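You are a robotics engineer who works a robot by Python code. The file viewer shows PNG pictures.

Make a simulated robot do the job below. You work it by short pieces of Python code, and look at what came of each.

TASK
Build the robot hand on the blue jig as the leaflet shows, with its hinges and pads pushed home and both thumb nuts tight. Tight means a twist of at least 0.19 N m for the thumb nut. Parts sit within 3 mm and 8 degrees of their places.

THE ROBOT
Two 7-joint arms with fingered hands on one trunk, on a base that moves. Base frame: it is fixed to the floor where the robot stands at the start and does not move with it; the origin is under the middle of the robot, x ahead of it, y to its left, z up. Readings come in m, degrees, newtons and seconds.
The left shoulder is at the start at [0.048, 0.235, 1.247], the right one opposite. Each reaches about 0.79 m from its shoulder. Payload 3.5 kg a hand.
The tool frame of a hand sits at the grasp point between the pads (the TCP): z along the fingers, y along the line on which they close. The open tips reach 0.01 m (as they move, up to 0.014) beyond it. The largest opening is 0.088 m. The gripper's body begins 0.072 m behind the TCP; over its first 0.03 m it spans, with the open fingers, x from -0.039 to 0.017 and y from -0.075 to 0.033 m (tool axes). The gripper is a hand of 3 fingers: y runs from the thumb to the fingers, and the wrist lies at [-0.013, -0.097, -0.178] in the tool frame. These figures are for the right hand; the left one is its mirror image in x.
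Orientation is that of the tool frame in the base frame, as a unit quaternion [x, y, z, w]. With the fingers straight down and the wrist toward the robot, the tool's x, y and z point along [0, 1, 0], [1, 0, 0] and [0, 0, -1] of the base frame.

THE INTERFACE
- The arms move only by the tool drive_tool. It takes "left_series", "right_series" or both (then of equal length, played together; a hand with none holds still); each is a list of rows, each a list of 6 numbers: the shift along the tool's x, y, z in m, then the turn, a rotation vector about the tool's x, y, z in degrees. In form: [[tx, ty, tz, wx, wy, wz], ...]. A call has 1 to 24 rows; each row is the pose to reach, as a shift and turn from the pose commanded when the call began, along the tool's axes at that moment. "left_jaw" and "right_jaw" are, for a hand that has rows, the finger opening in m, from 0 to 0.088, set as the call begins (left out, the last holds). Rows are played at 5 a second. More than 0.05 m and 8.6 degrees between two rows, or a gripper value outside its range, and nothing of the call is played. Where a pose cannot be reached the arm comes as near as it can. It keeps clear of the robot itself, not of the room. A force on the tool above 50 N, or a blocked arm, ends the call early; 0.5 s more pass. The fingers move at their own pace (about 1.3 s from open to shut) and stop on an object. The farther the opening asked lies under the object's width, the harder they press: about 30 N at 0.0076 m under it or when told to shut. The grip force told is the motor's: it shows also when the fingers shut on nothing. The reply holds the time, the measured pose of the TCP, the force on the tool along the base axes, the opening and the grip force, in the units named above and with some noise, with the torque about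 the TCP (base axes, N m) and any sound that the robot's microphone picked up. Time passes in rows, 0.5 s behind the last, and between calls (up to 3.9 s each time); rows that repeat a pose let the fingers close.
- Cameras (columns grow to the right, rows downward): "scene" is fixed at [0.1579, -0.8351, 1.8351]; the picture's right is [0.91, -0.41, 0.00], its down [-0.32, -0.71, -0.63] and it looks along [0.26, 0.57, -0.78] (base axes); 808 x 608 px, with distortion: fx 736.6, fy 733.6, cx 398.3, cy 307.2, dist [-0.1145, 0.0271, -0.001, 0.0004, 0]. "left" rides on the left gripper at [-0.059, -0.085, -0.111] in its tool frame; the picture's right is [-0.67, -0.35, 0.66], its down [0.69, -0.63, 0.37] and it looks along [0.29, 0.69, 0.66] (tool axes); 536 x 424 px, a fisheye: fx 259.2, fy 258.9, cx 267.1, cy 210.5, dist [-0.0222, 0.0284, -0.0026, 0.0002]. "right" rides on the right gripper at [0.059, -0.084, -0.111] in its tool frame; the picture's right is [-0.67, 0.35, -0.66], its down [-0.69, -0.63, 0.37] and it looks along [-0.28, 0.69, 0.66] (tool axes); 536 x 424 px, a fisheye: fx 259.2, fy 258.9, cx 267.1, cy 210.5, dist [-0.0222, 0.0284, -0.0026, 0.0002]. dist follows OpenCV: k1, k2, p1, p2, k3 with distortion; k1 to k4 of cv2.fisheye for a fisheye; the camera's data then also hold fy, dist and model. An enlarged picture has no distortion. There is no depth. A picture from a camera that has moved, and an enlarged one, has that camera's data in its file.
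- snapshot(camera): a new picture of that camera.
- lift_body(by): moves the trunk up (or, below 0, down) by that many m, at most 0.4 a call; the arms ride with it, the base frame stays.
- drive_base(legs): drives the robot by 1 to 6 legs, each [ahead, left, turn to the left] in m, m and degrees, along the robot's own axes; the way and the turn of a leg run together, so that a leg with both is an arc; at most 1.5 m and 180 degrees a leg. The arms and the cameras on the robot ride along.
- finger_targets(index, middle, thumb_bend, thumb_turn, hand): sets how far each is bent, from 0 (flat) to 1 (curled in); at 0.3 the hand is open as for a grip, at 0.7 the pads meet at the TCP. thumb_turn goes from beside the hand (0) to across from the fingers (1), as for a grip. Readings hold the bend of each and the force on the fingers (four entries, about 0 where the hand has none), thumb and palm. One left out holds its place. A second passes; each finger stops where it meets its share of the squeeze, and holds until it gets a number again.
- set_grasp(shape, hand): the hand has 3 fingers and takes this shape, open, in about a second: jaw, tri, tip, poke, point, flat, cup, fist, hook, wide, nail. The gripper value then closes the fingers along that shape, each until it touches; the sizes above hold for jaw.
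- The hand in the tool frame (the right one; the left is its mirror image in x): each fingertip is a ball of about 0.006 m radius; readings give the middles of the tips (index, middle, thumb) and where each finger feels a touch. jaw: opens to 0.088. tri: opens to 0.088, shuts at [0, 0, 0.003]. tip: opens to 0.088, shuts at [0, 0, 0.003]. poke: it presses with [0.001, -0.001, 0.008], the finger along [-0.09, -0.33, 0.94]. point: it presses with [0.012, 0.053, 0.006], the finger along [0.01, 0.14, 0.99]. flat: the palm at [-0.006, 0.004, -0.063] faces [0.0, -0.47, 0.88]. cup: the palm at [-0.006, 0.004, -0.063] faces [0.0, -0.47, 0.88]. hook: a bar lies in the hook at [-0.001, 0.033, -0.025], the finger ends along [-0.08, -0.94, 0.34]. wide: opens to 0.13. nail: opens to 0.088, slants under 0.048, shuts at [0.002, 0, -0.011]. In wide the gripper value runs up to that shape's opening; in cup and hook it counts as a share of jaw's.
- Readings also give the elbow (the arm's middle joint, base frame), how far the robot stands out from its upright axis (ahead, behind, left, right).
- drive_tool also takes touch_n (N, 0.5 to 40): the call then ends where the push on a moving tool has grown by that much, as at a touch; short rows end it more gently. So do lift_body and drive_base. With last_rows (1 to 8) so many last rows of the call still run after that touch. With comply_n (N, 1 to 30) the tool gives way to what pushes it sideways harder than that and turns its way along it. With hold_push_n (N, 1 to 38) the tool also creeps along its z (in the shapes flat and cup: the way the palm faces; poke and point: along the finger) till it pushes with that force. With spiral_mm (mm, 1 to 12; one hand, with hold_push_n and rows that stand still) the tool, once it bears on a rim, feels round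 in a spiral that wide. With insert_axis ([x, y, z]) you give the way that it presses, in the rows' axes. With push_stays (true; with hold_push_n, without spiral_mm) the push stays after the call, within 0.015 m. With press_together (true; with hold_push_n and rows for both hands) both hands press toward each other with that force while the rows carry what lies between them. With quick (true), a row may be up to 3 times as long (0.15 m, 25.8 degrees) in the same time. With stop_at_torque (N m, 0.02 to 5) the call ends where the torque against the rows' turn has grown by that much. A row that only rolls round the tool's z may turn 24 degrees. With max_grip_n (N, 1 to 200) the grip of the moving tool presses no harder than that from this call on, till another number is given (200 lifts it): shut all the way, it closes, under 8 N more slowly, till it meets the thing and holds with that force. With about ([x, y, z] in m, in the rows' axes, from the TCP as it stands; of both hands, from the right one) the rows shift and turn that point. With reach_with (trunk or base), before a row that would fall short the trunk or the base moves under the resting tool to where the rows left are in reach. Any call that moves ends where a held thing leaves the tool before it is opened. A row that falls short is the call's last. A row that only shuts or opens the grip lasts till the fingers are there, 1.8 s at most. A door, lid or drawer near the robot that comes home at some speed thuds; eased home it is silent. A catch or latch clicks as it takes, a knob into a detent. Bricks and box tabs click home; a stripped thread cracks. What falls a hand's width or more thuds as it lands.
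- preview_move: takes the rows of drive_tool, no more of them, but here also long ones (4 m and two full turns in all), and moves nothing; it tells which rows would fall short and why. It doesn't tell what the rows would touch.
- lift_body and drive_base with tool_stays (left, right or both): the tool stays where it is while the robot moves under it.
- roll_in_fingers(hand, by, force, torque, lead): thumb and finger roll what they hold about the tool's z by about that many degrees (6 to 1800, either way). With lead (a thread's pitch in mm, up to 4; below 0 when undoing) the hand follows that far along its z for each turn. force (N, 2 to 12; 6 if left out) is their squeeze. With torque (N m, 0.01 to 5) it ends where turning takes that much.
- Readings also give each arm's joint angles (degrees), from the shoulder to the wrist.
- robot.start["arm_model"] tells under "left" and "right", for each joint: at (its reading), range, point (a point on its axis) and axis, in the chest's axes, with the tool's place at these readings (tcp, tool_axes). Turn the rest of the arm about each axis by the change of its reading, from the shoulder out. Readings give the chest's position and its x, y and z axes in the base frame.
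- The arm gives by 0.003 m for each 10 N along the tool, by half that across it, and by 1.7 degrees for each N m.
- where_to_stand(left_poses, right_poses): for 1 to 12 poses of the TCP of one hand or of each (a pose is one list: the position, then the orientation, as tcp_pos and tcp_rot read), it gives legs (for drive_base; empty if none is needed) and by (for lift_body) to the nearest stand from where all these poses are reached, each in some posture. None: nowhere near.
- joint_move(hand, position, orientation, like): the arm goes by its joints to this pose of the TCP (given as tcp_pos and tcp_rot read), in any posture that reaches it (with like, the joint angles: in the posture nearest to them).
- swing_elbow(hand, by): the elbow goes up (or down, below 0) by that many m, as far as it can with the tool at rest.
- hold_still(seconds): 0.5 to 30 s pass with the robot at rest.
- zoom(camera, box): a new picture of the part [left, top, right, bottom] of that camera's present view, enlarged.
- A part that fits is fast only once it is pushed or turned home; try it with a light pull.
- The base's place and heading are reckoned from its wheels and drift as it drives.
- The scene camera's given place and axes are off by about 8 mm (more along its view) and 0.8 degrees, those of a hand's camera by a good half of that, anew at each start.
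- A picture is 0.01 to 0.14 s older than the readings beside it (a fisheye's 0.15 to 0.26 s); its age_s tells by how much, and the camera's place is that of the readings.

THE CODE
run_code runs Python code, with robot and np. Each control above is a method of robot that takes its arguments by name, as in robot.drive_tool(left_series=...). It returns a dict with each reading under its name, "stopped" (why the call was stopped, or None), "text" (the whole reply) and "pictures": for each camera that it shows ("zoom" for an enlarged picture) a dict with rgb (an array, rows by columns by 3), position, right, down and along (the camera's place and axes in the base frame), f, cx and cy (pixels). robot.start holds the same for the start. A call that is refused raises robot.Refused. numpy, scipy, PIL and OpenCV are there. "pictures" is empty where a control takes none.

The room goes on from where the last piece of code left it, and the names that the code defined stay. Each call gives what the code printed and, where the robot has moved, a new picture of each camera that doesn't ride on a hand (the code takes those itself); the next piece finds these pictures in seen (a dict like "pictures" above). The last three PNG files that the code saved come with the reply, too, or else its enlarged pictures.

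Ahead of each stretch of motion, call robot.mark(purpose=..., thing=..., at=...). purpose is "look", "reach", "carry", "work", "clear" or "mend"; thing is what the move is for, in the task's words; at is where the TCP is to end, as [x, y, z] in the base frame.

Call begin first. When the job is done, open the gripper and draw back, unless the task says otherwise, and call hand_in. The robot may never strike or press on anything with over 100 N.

Request:
begin()

```text
The code runs in /workdir/runs/start0.
time: 0.0
left_tcp_pos: [0.5016, 0.0338, 1.0942]
left_tcp_rot: [0.708, 0.706, 0.0, 0.0]
left_wrist_force: [-0.2, -0.3, -0.3]
left_wrist_torque: [-0.02, 0.0, 0.01]
left_width: 0.0881
left_grip_force: 0.2
left_shape: jaw
left_bend: [0.3, 0.3, 0.3, 0.97]
left_finger forces: [0.0, 0.0, 0.0, 0.0, 0.0, 0.0]
left_fingertips: [[-0.0053, 0.0495, 0.0014], [0.0083, 0.0495, 0.0027], [-0.0002, -0.0499, 0.0009]]
left_joint angles: [83.8, 39.1, -63.5, 105.4, 89.1, -111.4, 115.9]
left_elbow: [0.3392, 0.3249, 1.2375]
right_tcp_pos: [0.3518, -0.2872, 0.989]
right_tcp_rot: [0.707, 0.707, -0.001, 0.0]
right_wrist_force: [-0.7, -0.6, 0.0]
right_wrist_torque: [-0.04, 0.0, 0.0]
right_width: 0.0875
right_grip_force: 0.0
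right_shape: jaw
right_bend: [0.3, 0.3, 0.3, 0.97]
right_finger forces: [0.1, 0.0, 0.0, 0.0, 0.0, 0.0]
right_fingertips: [[0.0048, 0.049, 0.0027], [-0.0087, 0.0495, 0.0028], [-0.001, -0.0502, 0.0011]]
right_joint angles: [4.0, 34.5, 4.0, 143.5, 74.8, -127.1, 71.4]
right_elbow: [0.0652, -0.4135, 0.9851]
trunk travel left (down, up): [-0.307, 0.147]
robot x, y, heading: [0.0013, 0.0001, -0.1]
stands out: [0.566, 0.23, 0.382, 0.485]
chest position: [-0.009, -0.0008, 1.2315]
chest axes: [[0.9981, 0.0, -0.0611], [0.0, 1.0, 0.0007], [0.0611, -0.0007, 0.9981]]
at 0 s; pictures: scene
```

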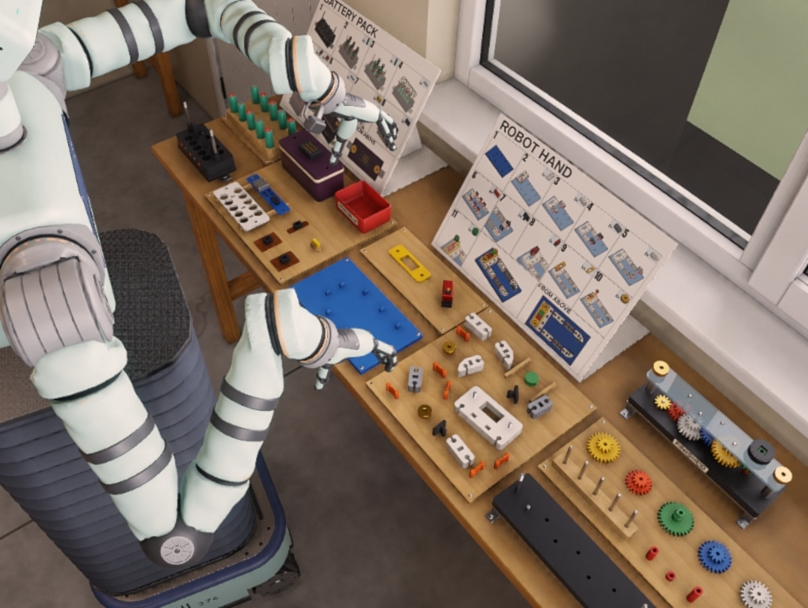

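```python
import os
from PIL import Image
print(os.getcwd())
print(robot.start.keys())
def save(rgb,name):
    Image.fromarray(np.asarray(rgb).astype(np.uint8)).save(name)
r=robot.zoom(camera="scene",box=[425,105,685,385])
print({k:v for k,v in r['pictures']['zoom'].items() if k!='rgb'}, r['pictures']['zoom']['rgb'].shape)
save(r['pictures']['zoom']['rgb'],'leaf.png')
r=robot.zoom(camera="scene",box=[360,295,600,505]); save(r['pictures']['zoom']['rgb'],'tray.png')
r=robot.zoom(camera="scene",box=[280,215,500,385]); save(r['pictures']['zoom']['rgb'],'jig.png')
print({k:v for k,v in robot.start['pictures']['scene'].items() if k!='rgb'})
```

```text
/workdir/runs/start0
dict_keys(['stopped', 'text', 'time', 'left_tcp_pos', 'left_tcp_rot', 'left_wrist_force', 'left_wrist_torque', 'left_width', 'left_grip_force', 'left_shape', 'left_bend', 'left_finger forces', 'left_fingertips', 'left_joint angles', 'left_elbow', 'right_tcp_pos', 'right_tcp_rot', 'right_wrist_force', 'right_wrist_torque', 'right_width', 'right_grip_force', 'right_shape', 'right_bend', 'right_finger forces', 'right_fingertips', 'right_joint angles', 'right_elbow', 'trunk travel left (down, up)', 'robot x, y, heading', 'stands out', 'chest position', 'chest axes', 'pictures', 'arm_model'])
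{'position': array([ 0.1579, -0.8351,  1.8351]), 'right': array([ 0.9099, -0.4149,  0.    ]), 'down': array([-0.3224, -0.7071, -0.6293]), 'along': array([ 0.2611,  0.5726, -0.7772]), 'f': 1559.5, 'cx': 64.5, 'cy': 440.4, 'age_s': 0.11} (609, 808, 3)
{'position': array([ 0.1579, -0.8351,  1.8351]), 'right': array([ 0.9099, -0.4149,  0.    ]), 'down': array([-0.3224, -0.7071, -0.6293]), 'along': array([ 0.2611,  0.5726, -0.7772]), 'f': 736.6, 'cx': 398.3, 'cy': 307.2, 'fy': 733.6, 'dist': array([-0.1145,  0.0271, -0.001 ,  0.0004,  0.    ]), 'model': 'radial', 'age_s': 0.11}
at 0 s; pictures: leaf.png, tray.png, jig.png
```

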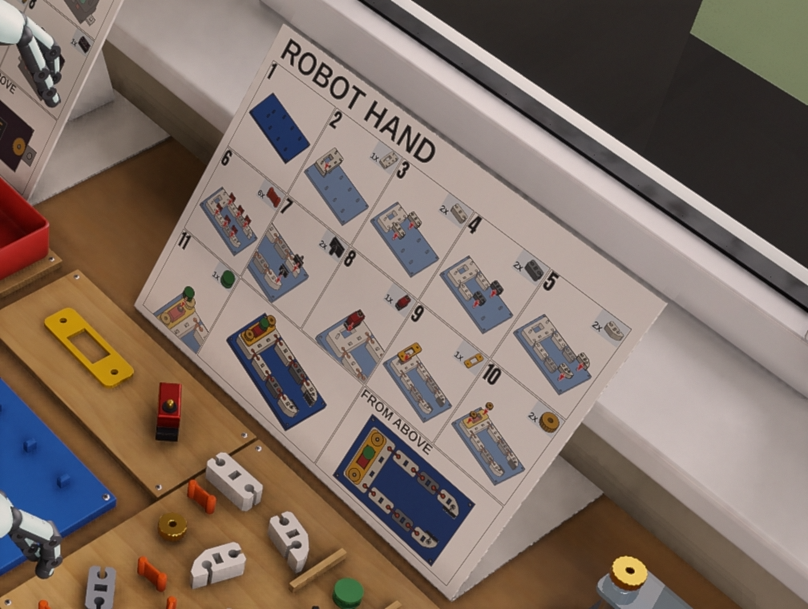

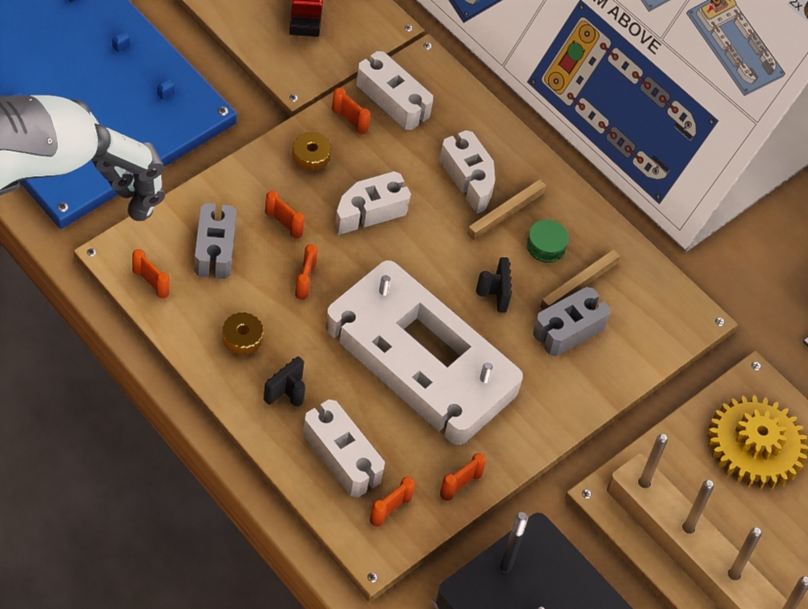

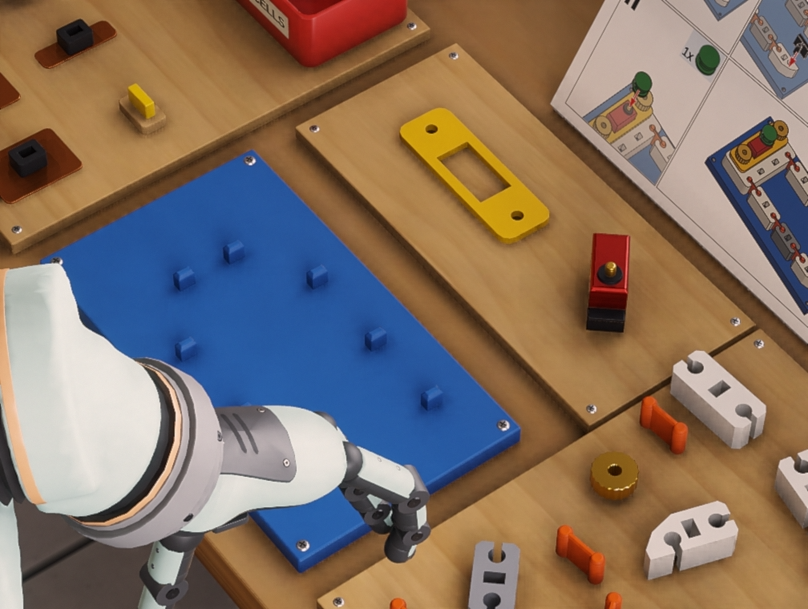

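```python
def zoom(box,name,cam="scene"):
    r=robot.zoom(camera=cam,box=[int(b) for b in box]); p=r['pictures']['zoom']; save(p['rgb'],name); return p
zoom([470,130,605,232],'l1.png')
zoom([550,190,680,290],'l2.png')
zoom([430,175,560,275],'l3.png')
```

```text
at 0 s; pictures: l1.png, l2.png, l3.png
```

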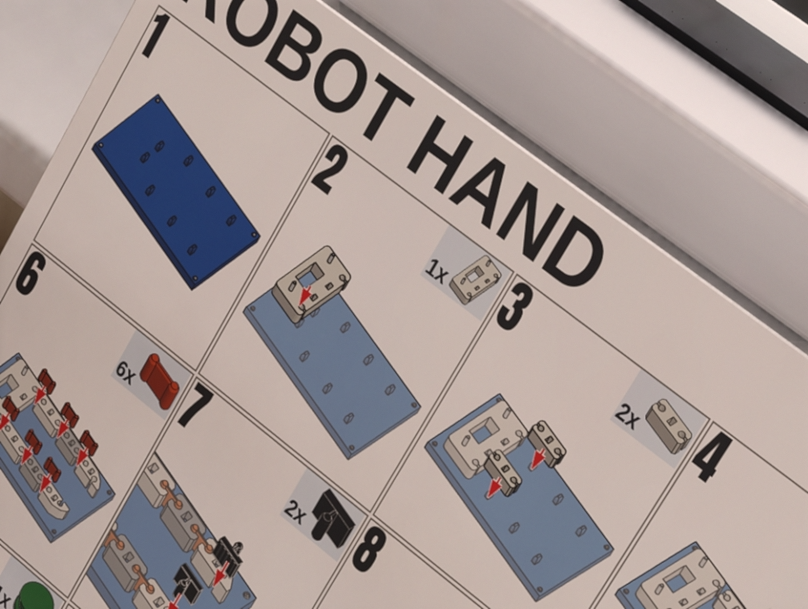

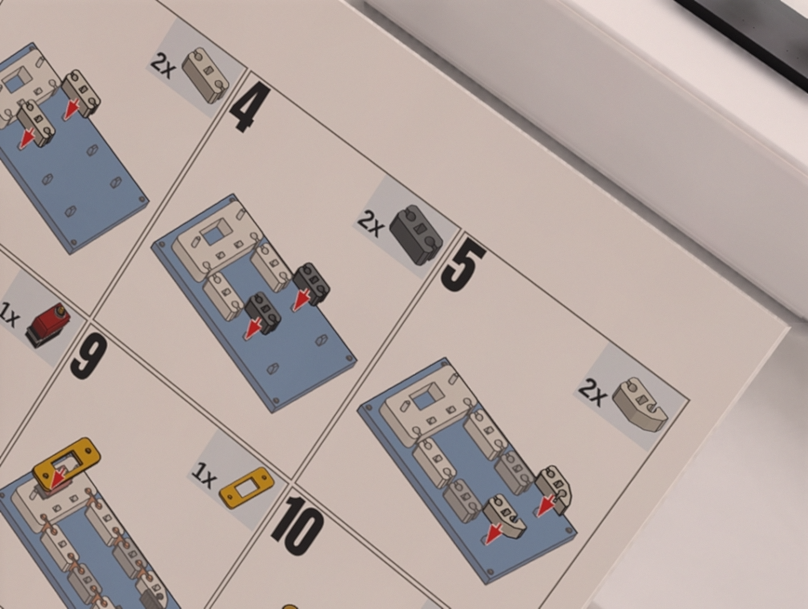

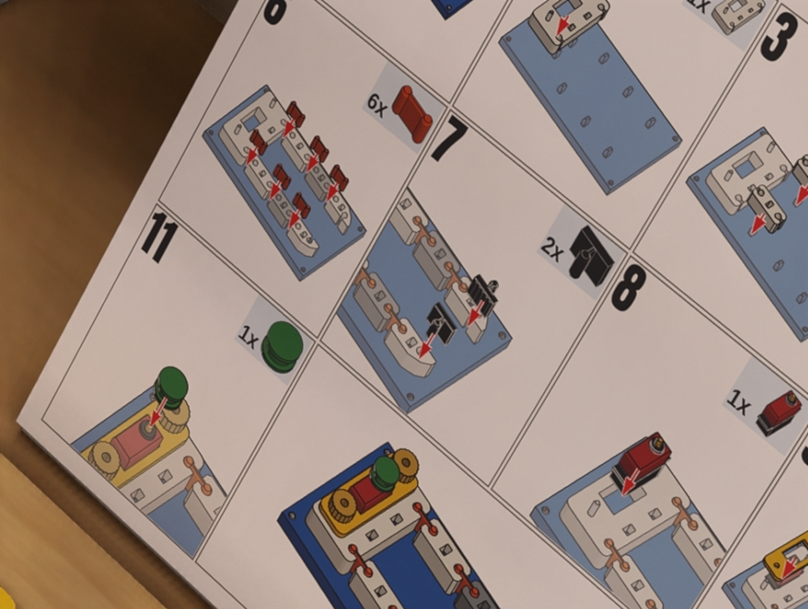

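```python
zoom([505,230,640,335],'l4.png')
zoom([500,280,620,375],'l5.png')
zoom([430,225,540,310],'l6.png')
```

```text
at 0 s; pictures: l4.png, l5.png, l6.png
```

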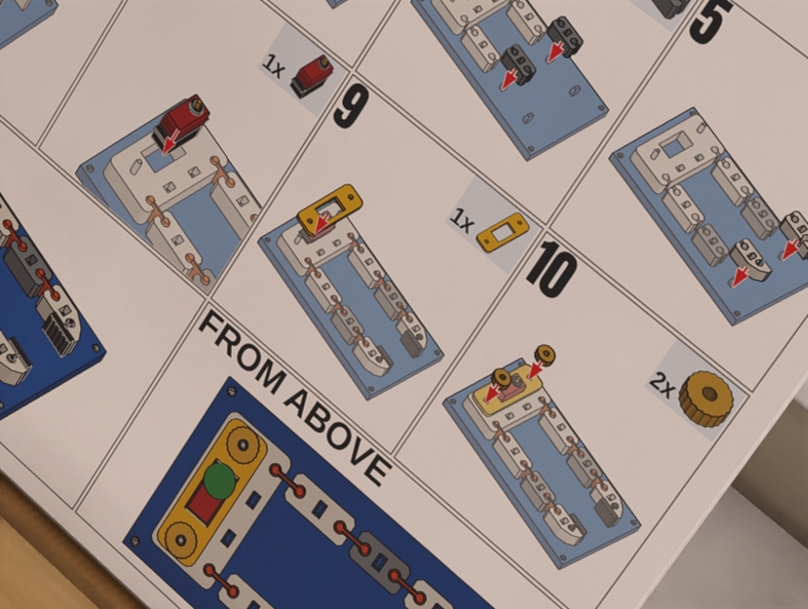

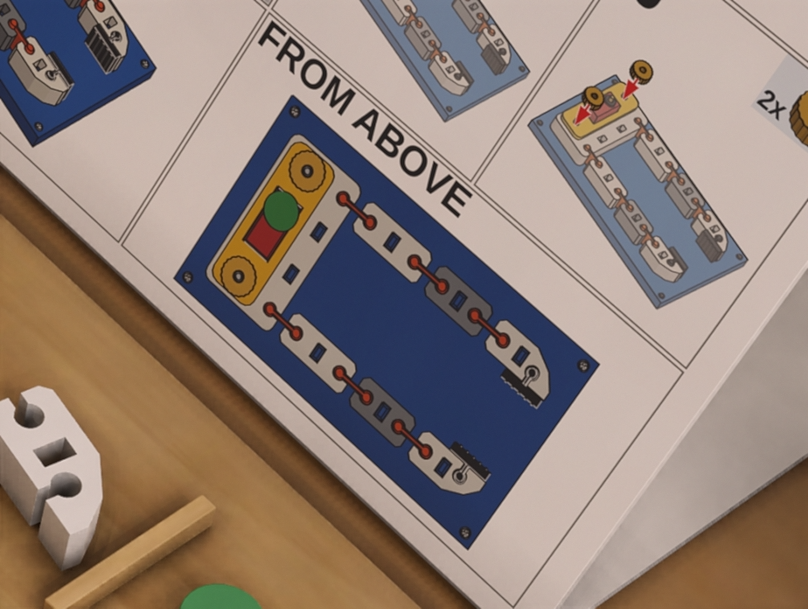

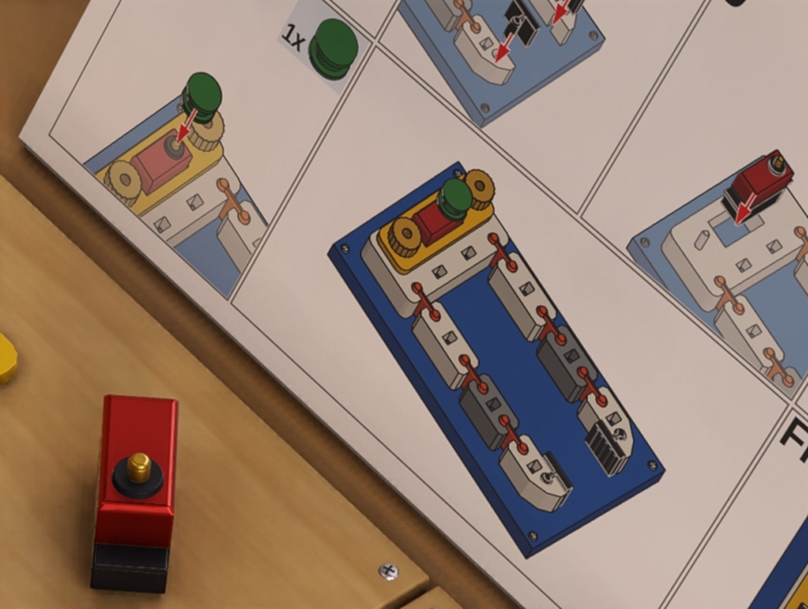

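```python
for c in ['left','right']:
    r=robot.snapshot(camera=c); p=r['pictures'][c]; save(p['rgb'],c+'.png'); print({k:v for k,v in p.items() if k!='rgb'})
zoom([520,290,600,370],'l5.png')
print(robot.start['arm_model'])
```

```text
{'position': array([ 0.4184, -0.0247,  1.2039]), 'right': array([-0.349 , -0.6699, -0.6553]), 'down': array([-0.6302,  0.6853, -0.3649]), 'along': array([ 0.6936,  0.2856, -0.6613]), 'f': 259.2, 'cx': 267.1, 'cy': 210.5, 'fy': 258.9, 'dist': array([-0.0222,  0.0284, -0.0026,  0.0002]), 'model': 'fisheye', 'age_s': 0.237}
{'position': array([ 0.2663, -0.2273,  1.0991]), 'right': array([ 0.349 , -0.6705,  0.6548]), 'down': array([-0.63  , -0.6851, -0.3657]), 'along': array([ 0.6937, -0.285 , -0.6614]), 'f': 259.2, 'cx': 267.1, 'cy': 210.5, 'fy': 258.9, 'dist': array([-0.0222,  0.0284, -0.0026,  0.0002]), 'model': 'fisheye', 'age_s': 0.215}
{'left': {'at': [83.75, 39.09, -63.52, 105.39, 89.14, -111.39, 115.86], 'range': [[-66.0, 170.0], [-23.0, 147.0], [-147.0, 147.0], [2.0, 144.0], [-164.0, 164.0], [-164.0, 164.0], [-172.0, 172.0]], 'point': [[0.0373, 0.1739, 0.001], [0.0571, 0.2361, 0.0179], [0.1404, 0.271, 0.0193], [0.3458, 0.326, 0.0267], [0.3855, 0.2398, 0.0407], [0.4092, 0.0486, 0.067], [0.4449, 0.0486, 0.0252]], 'axis': [[0.0006, -0.9556, -0.2948], [0.1068, -0.2931, 0.9501], [-0.9223, -0.3861, -0.0155], [0.07, -0.1277, -0.9893], [-0.1216, 0.9833, -0.1355], [-0.9172, 0.3777, -0.1268], [-0.6502, 0.0006, 0.7598]], 'slides': [False, False, False, False, False, False, False], 'tcp': [0.5169, 0.0358, -0.1044], 'tool_axes': [[0.0001, 1.0, -0.0007], [0.9981, 0.0, 0.062], [0.062, -0.0007, -0.9981]]}, 'right': {'at': [4.03, 34.47, 4.02, 143.47, 74.83, -127.14, 71.36], 'range': [[-66.0, 170.0], [-23.0, 147.0], [-147.0, 147.0], [2.0, 144.0], [-164.0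, 164.0], [-164.0, 164.0], [-172.0, 172.0]], 'point': [[0.0373, -0.1721, 0.0012], [0.0387, -0.2395, 0.0013], [0.0449, -0.2906, -0.0729], [0.0881, -0.4109, -0.243], [0.1614, -0.382, -0.1883], [0.2656, -0.2979, -0.0473], [0.3013, -0.2979, -0.0891]], 'axis': [[-0.0007, -0.9551, 0.2962], [-0.9974, -0.0208, -0.0692], [0.0688, -0.5658, -0.8217], [-0.092, -0.8237, 0.5595], [0.536, 0.4326, 0.725], [0.9486, -0.2766, 0.1537], [0.6502, -0.0005, -0.7598]], 'slides': [False, False, False, False, False, False, False], 'tcp': [0.3733, -0.2853, -0.2188], 'tool_axes': [[0.0, 1.0, -0.0007], [0.9981, 0.0001, 0.062], [0.062, -0.0007, -0.9981]]}}
at 0 s; pictures: left.png, right.png, l5.png
```

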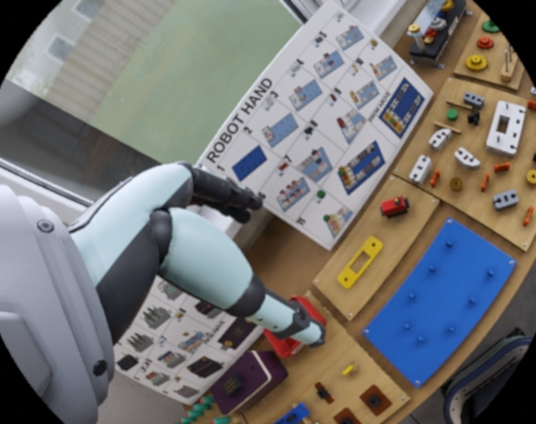

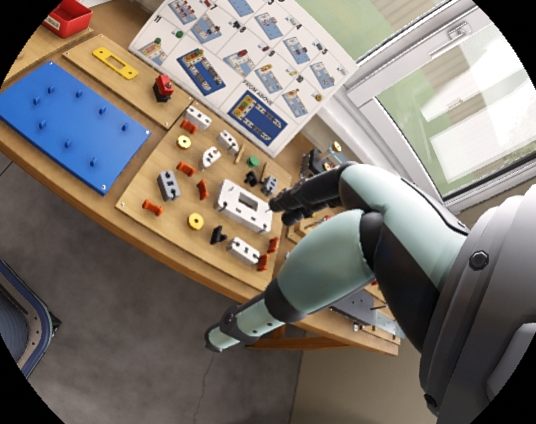

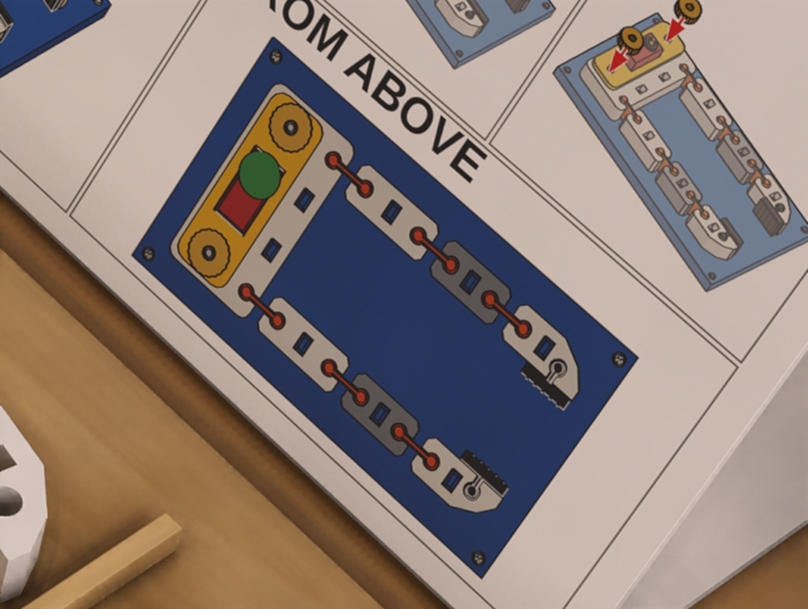

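```python
import cv2
from scipy.spatial.transform import Rotation as Rot
def info(p): print({k:v for k,v in p.items() if k!='rgb'}, p['rgb'].shape)
pa=zoom([0,50,160,200],'a.png','right'); info(pa)
pb=zoom([110,90,300,280],'b.png','right'); info(pb)
pc=zoom([355,210,525,395],'c.png','left'); info(pc)
```

```text
{'position': array([ 0.2663, -0.2273,  1.0991]), 'right': array([ 0.349 , -0.6705,  0.6548]), 'down': array([-0.63  , -0.6851, -0.3657]), 'along': array([ 0.6937, -0.285 , -0.6614]), 'f': 255.0, 'cx': 546.8, 'cy': 546.8, 'age_s': 0.215} (536, 536, 3)
{'position': array([ 0.2663, -0.2273,  1.0991]), 'right': array([ 0.349 , -0.6705,  0.6548]), 'down': array([-0.63  , -0.6851, -0.3657]), 'along': array([ 0.6937, -0.285 , -0.6614]), 'f': 592.0, 'cx': 453.2, 'cy': 347.5, 'age_s': 0.215} (536, 536, 3)
{'position': array([ 0.4184, -0.0247,  1.2039]), 'right': array([-0.349 , -0.6699, -0.6553]), 'down': array([-0.6302,  0.6853, -0.3649]), 'along': array([ 0.6936,  0.2856, -0.6613]), 'f': 249.6, 'cx': 0.6, 'cy': 0.6, 'age_s': 0.237} (536, 536, 3)
at 0 s; pictures: a.png, b.png, c.png
```

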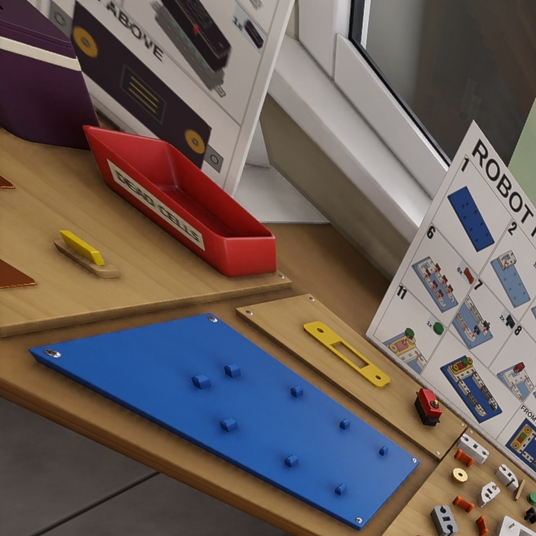

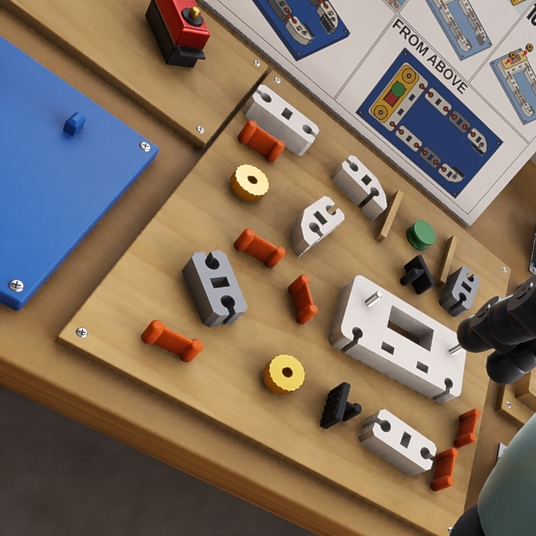

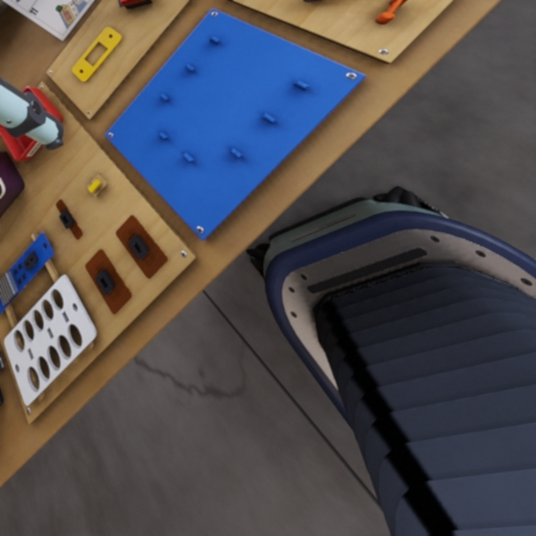

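```python
def Rm(p): return np.array([p['right'],p['down'],p['along']],float)
def ray(p,uv):
    u,v=uv
    x=(u-p['cx'])/p['f']; y=(v-p['cy'])/p.get('fy',p['f'])
    if p.get('model')=='fisheye':
        x,y=cv2.fisheye.undistortPoints(np.array([[[x,y]]],float),np.eye(3),np.array(p['dist'],float))[0,0]
    elif p.get('model')=='radial':
        x,y=cv2.undistortPoints(np.array([[[x,y]]],float),np.eye(3),np.array(p['dist'],float))[0,0]
    d=Rm(p).T@np.array([x,y,1.]); return np.array(p['position'],float),d/np.linalg.norm(d)
def proj(p,X):
    X=np.atleast_2d(np.array(X,float)); c=(X-p['position'])@np.linalg.inv(Rm(p).T).T
    x=c[:,0]/c[:,2]; y=c[:,1]/c[:,2]
    if p.get('model')=='fisheye':
        r=np.hypot(c[:,0],c[:,1]); th=np.arctan2(r,c[:,2]); k=p['dist']
        td=th*(1+k[0]*th**2+k[1]*th**4+k[2]*th**6+k[3]*th**8); x=c[:,0]/np.maximum(r,1e-12)*td; y=c[:,1]/np.maximum(r,1e-12)*td
    elif p.get('model')=='radial':
        k1,k2,p1,p2,k3=p['dist']; r2=x*x+y*y; g=1+k1*r2+k2*r2**2+k3*r2**3
        x,y=x*g+2*p1*x*y+p2*(r2+2*x*x), y*g+p1*(r2+2*y*y)+2*p2*x*y
    return np.stack([x*p['f']+p['cx'],y*p.get('fy',p['f'])+p['cy']],1)
def onz(p,uv,z):
    o,d=ray(p,uv); return o+d*(z-o[2])/d[2]
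def tri(obs):
    A=np.zeros((3,3)); b=np.zeros(3); L=[]
    for p,uv in obs:
        o,d=ray(p,uv); M=np.eye(3)-np.outer(d,d); A+=M; b+=M@o; L.append((o,M))
    X=np.linalg.solve(A,b); return X,[round(1000*np.linalg.norm(M@(X-o)),1) for o,M in L]
np.set_printoptions(precision=4,suppress=True,linewidth=160)
pj=zoom([280,215,500,385],'jig.png'); pt=zoom([360,295,600,505],'tray.png')
for nm,obs in dict(
 jFL=[(pj,(250,160)),(pa,(213,318)),(pc,(111,134))],
 jFR=[(pj,(503,425)),(pa,(414,461)),(pc,(215,13))],
 jNR=[(pj,(303,546)),(pa,(358,520)),(pc,(351,75))],
 jNL=[(pj,(57,262)),(pa,(52,353)),(pc,(200,229))],
 tNL=[(pt,(91,252)),(pb,(82,332)),(pc,(383,51))],
 tFL=[(pt,(427,45)),(pb,(277,80))],
 tFR=[(pt,(719,322)),(pb,(505,269))],
 stud1=[(pt,(385,279)),(pb,(378,295))],
 ).items(): print(nm,*tri(obs))
```

```text
jFL [0.4878 0.111  0.7636] [np.float64(11.8), np.float64(3.8), np.float64(8.2)]
jFR [ 0.5364 -0.1155  0.766 ] [np.float64(12.3), np.float64(3.2), np.float64(9.4)]
jNR [ 0.4148 -0.1416  0.7612] [np.float64(11.7), np.float64(4.1), np.float64(7.9)]
jNL [0.3646 0.089  0.7551] [np.float64(9.9), np.float64(4.8), np.float64(6.2)]
tNL [ 0.4186 -0.178   0.7593] [np.float64(12.2), np.float64(4.4), np.float64(7.9)]
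tFL [ 0.6651 -0.1285  0.7793] [np.float64(5.3), np.float64(5.3)]
tFR [ 0.7264 -0.3781  0.7744] [np.float64(8.7), np.float64(8.7)]
stud1 [ 0.5492 -0.2879  0.805 ] [np.float64(7.2), np.float64(7.2)]
at 0 s; pictures: jig.png, tray.png
```

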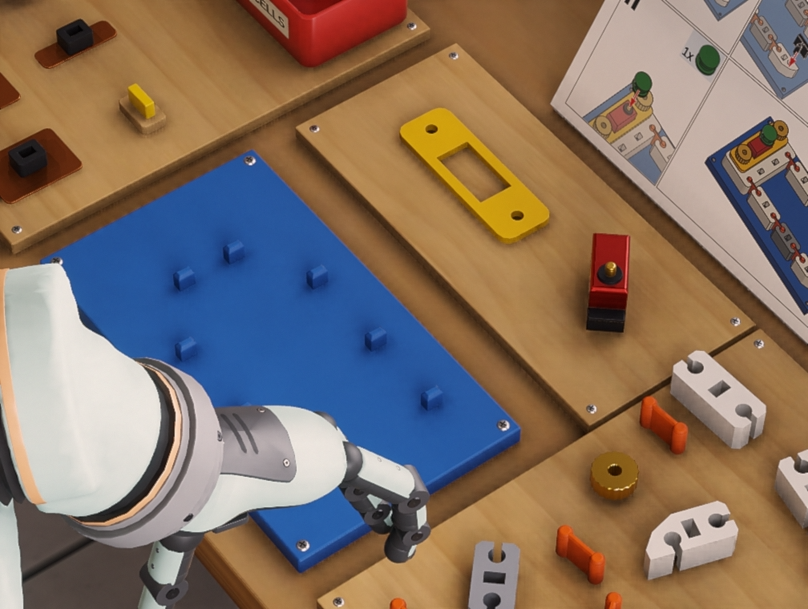

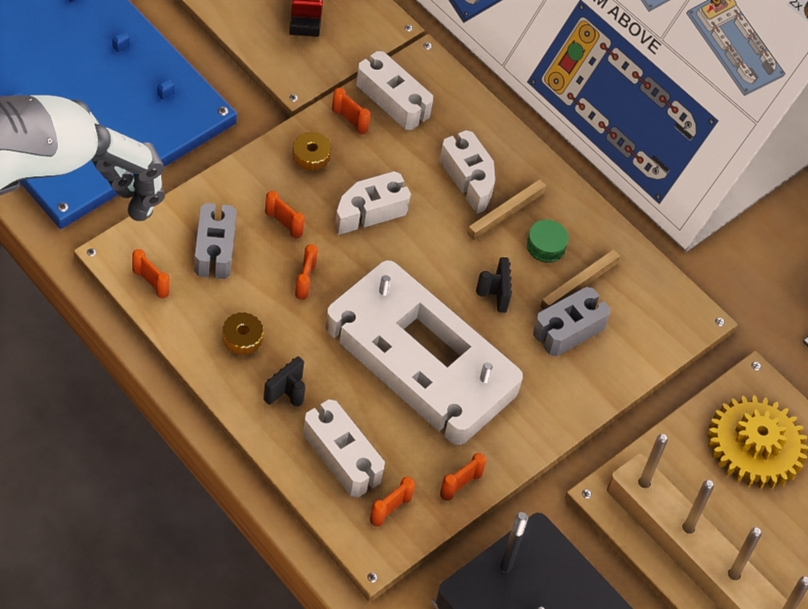

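```python
S1=zoom([375,335,510,436],'s1.png')
S2=zoom([410,385,545,486],'s2.png')
S3=zoom([450,305,585,425],'s3.png')
```

```text
at 0 s; pictures: s1.png, s2.png, s3.png
```

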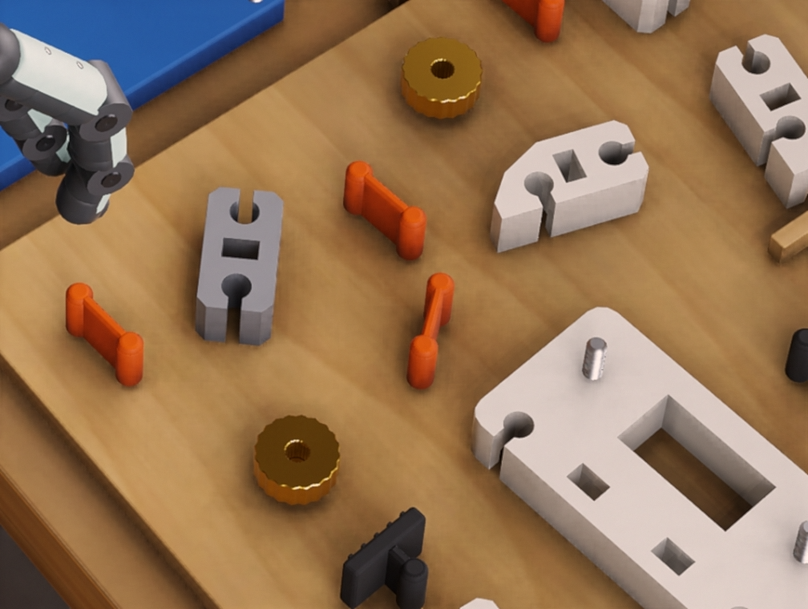

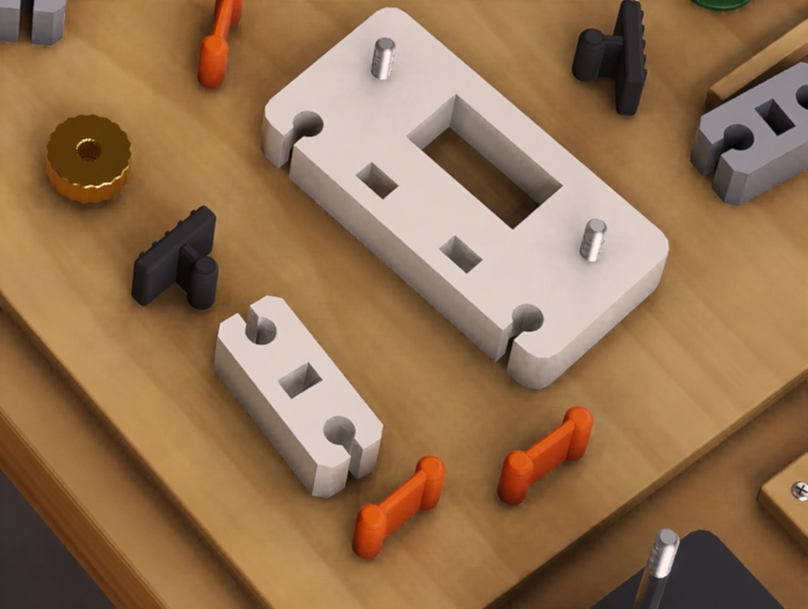

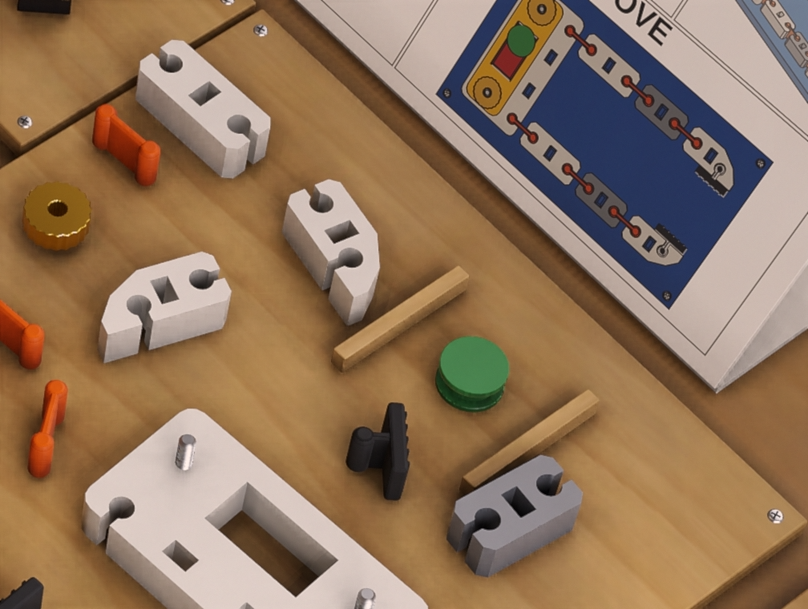

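```python
R1=zoom([135,140,215,220],'s1.png','right')
R2=zoom([195,170,285,275],'s2.png','right')
R3=zoom([195,120,285,200],'s3.png','right')
```

```text
at 0 s; pictures: s1.png, s2.png, s3.png
```

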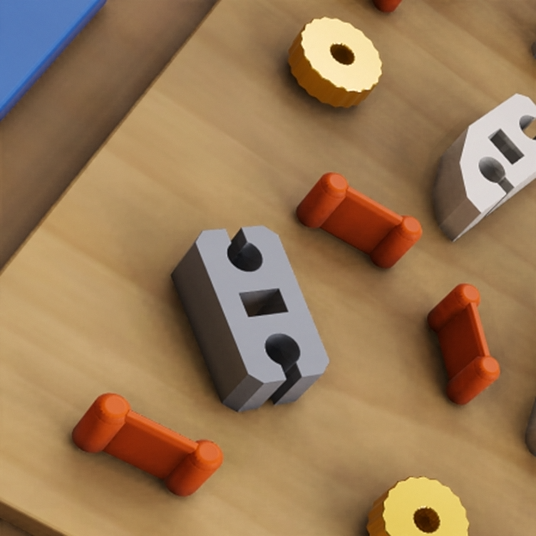

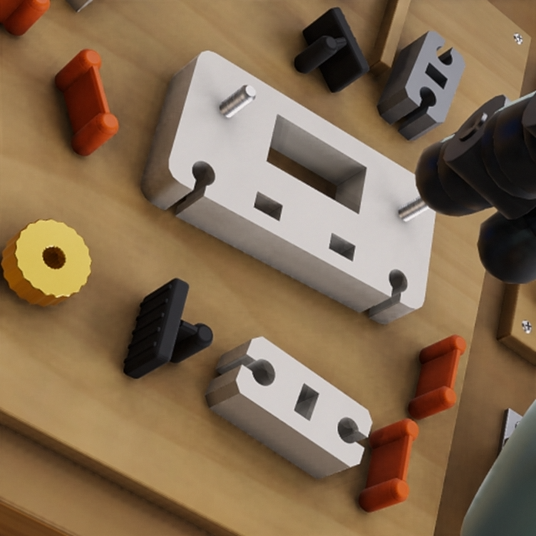

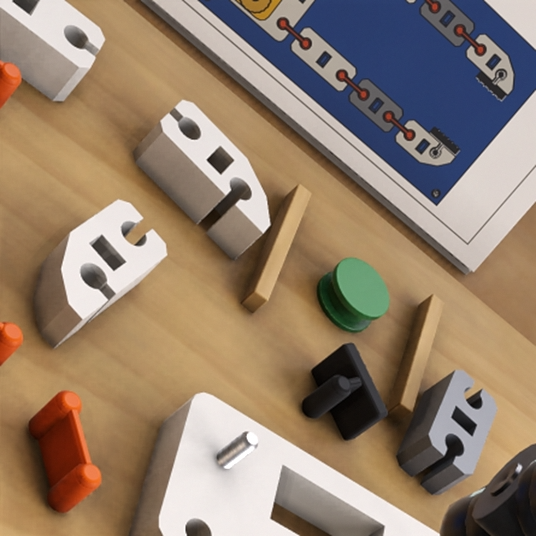

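```python
from PIL import ImageDraw
def snap(cam): return robot.snapshot(camera=cam)['pictures'][cam]
def zuv(cam,uv,k=6):
    W,H=(808,608) if cam=='scene' else (536,424)
    w=W/k; h=(H/k if cam=='scene' else W/k)
    if cam!='scene': w=h=W/k*0.8
    l=np.clip(uv[0]-w/2,0,W-w); t=np.clip(uv[1]-h/2,0,H-h)
    return robot.zoom(camera=cam,box=[int(l),int(t),int(l+w),int(t+h)])['pictures']['zoom']
def ortho(p,c,half,z,res=0.0002):
    # top view: image up = +x, image right = -y
    hx,hy=(half,half) if np.isscalar(half) else half
    nx=int(round(2*hx/res)); ny=int(round(2*hy/res))
    xs=c[0]+hx-(np.arange(nx)+.5)*res; ys=c[1]+hy-(np.arange(ny)+.5)*res
    Xg,Yg=np.meshgrid(xs,ys,indexing='ij')
    uv=proj(p,np.stack([Xg.ravel(),Yg.ravel(),np.full(Xg.size,z)],1)).astype(np.float32)
    im=cv2.remap(np.ascontiguousarray(p['rgb']),uv[:,0].reshape(nx,ny),uv[:,1].reshape(nx,ny),cv2.INTER_CUBIC)
    return im,(lambda u,v: np.array([c[0]+hx-(v+.5)*res,c[1]+hy-(u+.5)*res,z]))
def tile(ims,n):
    h=max(i.shape[0] for i in ims); w=max(i.shape[1] for i in ims)
    rows=(len(ims)+n-1)//n; out=np.zeros((rows*h,n*w,3),np.uint8)
    for k,i in enumerate(ims): out[k//n*h:k//n*h+i.shape[0],k%n*w:k%n*w+i.shape[1]]=i
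    return out
base={c:snap(c) for c in ['scene','left','right']}
def findscrew(p,X,half=0.012):
    im,f=ortho(p,X,half,X[2],0.0002)
    lab=cv2.cvtColor(cv2.GaussianBlur(im,(0,0),1),cv2.COLOR_RGB2LAB).astype(float)
    s=im.astype(float); ch=s/(s.sum(2,keepdims=True)+1); ch=cv2.GaussianBlur(ch,(0,0),1)
    n=im.shape[0]; yy,xx=np.mgrid[:n,:n]
    q=np.abs(ch[...,0]-ch[...,2]); bg=np.median(q)
    m=(q<bg*0.55).astype(np.float32)
    k=np.zeros((35,35),np.float32); cv2.circle(k,(17,17),15,1,-1)
    sc=cv2.filter2D(m,-1,k,borderType=cv2.BORDER_CONSTANT)*np.exp(-((xx-n/2)**2+(yy-n/2)**2)/(2*(n*1.0)**2))
    v,u=np.unravel_index(sc.argmax(),sc.shape)
    mm=(m>0)&((xx-u)**2+(yy-v)**2<22**2)
    pts=np.stack([xx[mm],yy[mm]],1).astype(np.int32)
    if len(pts)<20: return None,im
    M=cv2.moments(cv2.convexHull(pts)); u=M['m10']/M['m00']; v=M['m01']/M['m00']
    im=im.copy(); cv2.circle(im,(int(round(u)),int(round(v))),20,(255,0,0),1)
    return proj(p,f(u,v))[0],im
guess={'scene':dict(jFL=(pj,(250,160)),jFR=(pj,(503,425)),jNR=(pj,(303,546)),jNL=(pj,(57,262)),tNL=(pt,(91,252)),tFL=(pt,(427,45)),tFR=(pt,(719,322)),tNR=(pt,(373,577)),
   sNL=(pj,(314,128)),sFL=(pj,(453,55)),sFR=(pj,(735,322)),sNR=(pj,(591,409)),bNR=(pj,(16,230)),bFR=(pj,(411,27)),gNL=(pt,(586,494)),gFL=(pt,(755,365))),
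 'right':dict(jFL=(pa,(213,318)),jFR=(pb,(145,147)),jNR=(pb,(16,286)),jNL=(pa,(52,353)),tNL=(pb,(82,332)),tFL=(pb,(277,80)),tFR=(pb,(505,269)),tNR=(pb,(451,529)),sNL=(pa,(247,312)),sFL=(pa,(311,299)),sFR=(pb,(257,63)),sNR=(pb,(200,130)),bFR=(pa,(280,277)),gNL=(pb,(510,403))),
 'left':dict(jFL=(pc,(111,134)),jFR=(pc,(215,13)),jNR=(pc,(351,75)),jNL=(pc,(200,229)),tNL=(pc,(383,51)),bNR=(pc,(184,254)),sNL=(pc,(88,111)),sFL=(pc,(52,72)))}
OBS0=[];ims=[]
for cam in guess:
    for nm,(p,uv) in guess[cam].items():
        X=onz(p,uv,0.765); z=zuv(cam,proj(base[cam],X)[0]); uv2,im=findscrew(z,X,0.008)
        cv2.putText(im,cam[0]+nm,(2,10),0,0.35,(0,255,0)); ims.append(im)
        if uv2 is not None: OBS0.append((cam,nm,z,uv2))
save(cv2.resize(tile(ims,8),None,fx=1.5,fy=1.5),'a.png')
```

```text
at 0 s; pictures: a.png
```

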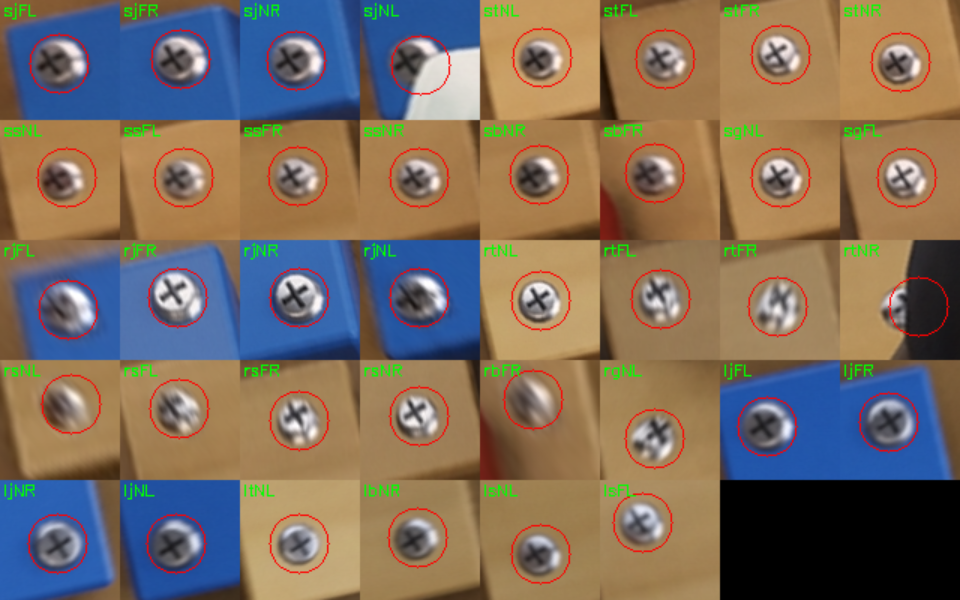

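```python
OBS0=[o for o in OBS0 if (o[0],o[1]) not in [('scene','jNL'),('right','tNR'),('right','bFR')]]
st=robot.hold_still if False else None
cur=robot.snapshot(camera='scene')
print([k for k in cur.keys()])
def pose(r,h): return np.array(r[h+'_tcp_pos'],float),Rot.from_quat(r[h+'_tcp_rot']).as_matrix()
def tips(r,h):
    P,R=pose(r,h); return P+np.array(r[h+'_fingertips'])@R.T
r0=robot.start
ims=[];TZ={}
for cam,h,idx in [('scene','right',[0,1]),('scene','right',[2]),('scene','left',[0,1]),('scene','left',[2]),('right','right',[0,1]),('right','right',[2]),('left','left',[0,1]),('left','left',[2])]:
    T=tips(r0,h)[idx]; z=zuv(cam,proj(base[cam],T.mean(0))[0]); TZ[(cam,h,idx[0])]=z
    im=z['rgb'].copy()
    for t in T:
        uv=proj(z,t)[0]; dep=(t-z['position'])@z['along']; cv2.circle(im,tuple(int(a) for a in uv),int(z['f']*0.006/dep),(0,255,0),1); print(cam,h,uv, z['f']*0.006/dep)
    ims.append(im)
save(tile(ims[:4],2),'a.png'); save(tile(ims[4:],2),'b.png')
```

```text
['stopped', 'text', 'taken', 'pictures']
scene right [394.5388 286.1005] 25.178126986684383
scene right [419.8829 327.9862] 25.36197285892464
scene right [410.7563 304.1492] 25.98930286676163
scene left [419.0974 323.2549] 22.166906636200086
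scene left [398.5482 298.3764] 22.0018406529742
scene left [409.3304 310.4505] 22.35472687310819
right right [220.6214 224.1418] 61.74425441239034
right right [310.5397 315.616 ] 60.34833138257907
right right [289.8182 241.2725] 72.64402655713259
left left [317.2148 220.3826] 62.77173838170393
left left [235.3379 321.7766] 61.15678001367894
left left [249.331  243.2347] 74.29919356365382
at 0 s; pictures: a.png, b.png
```

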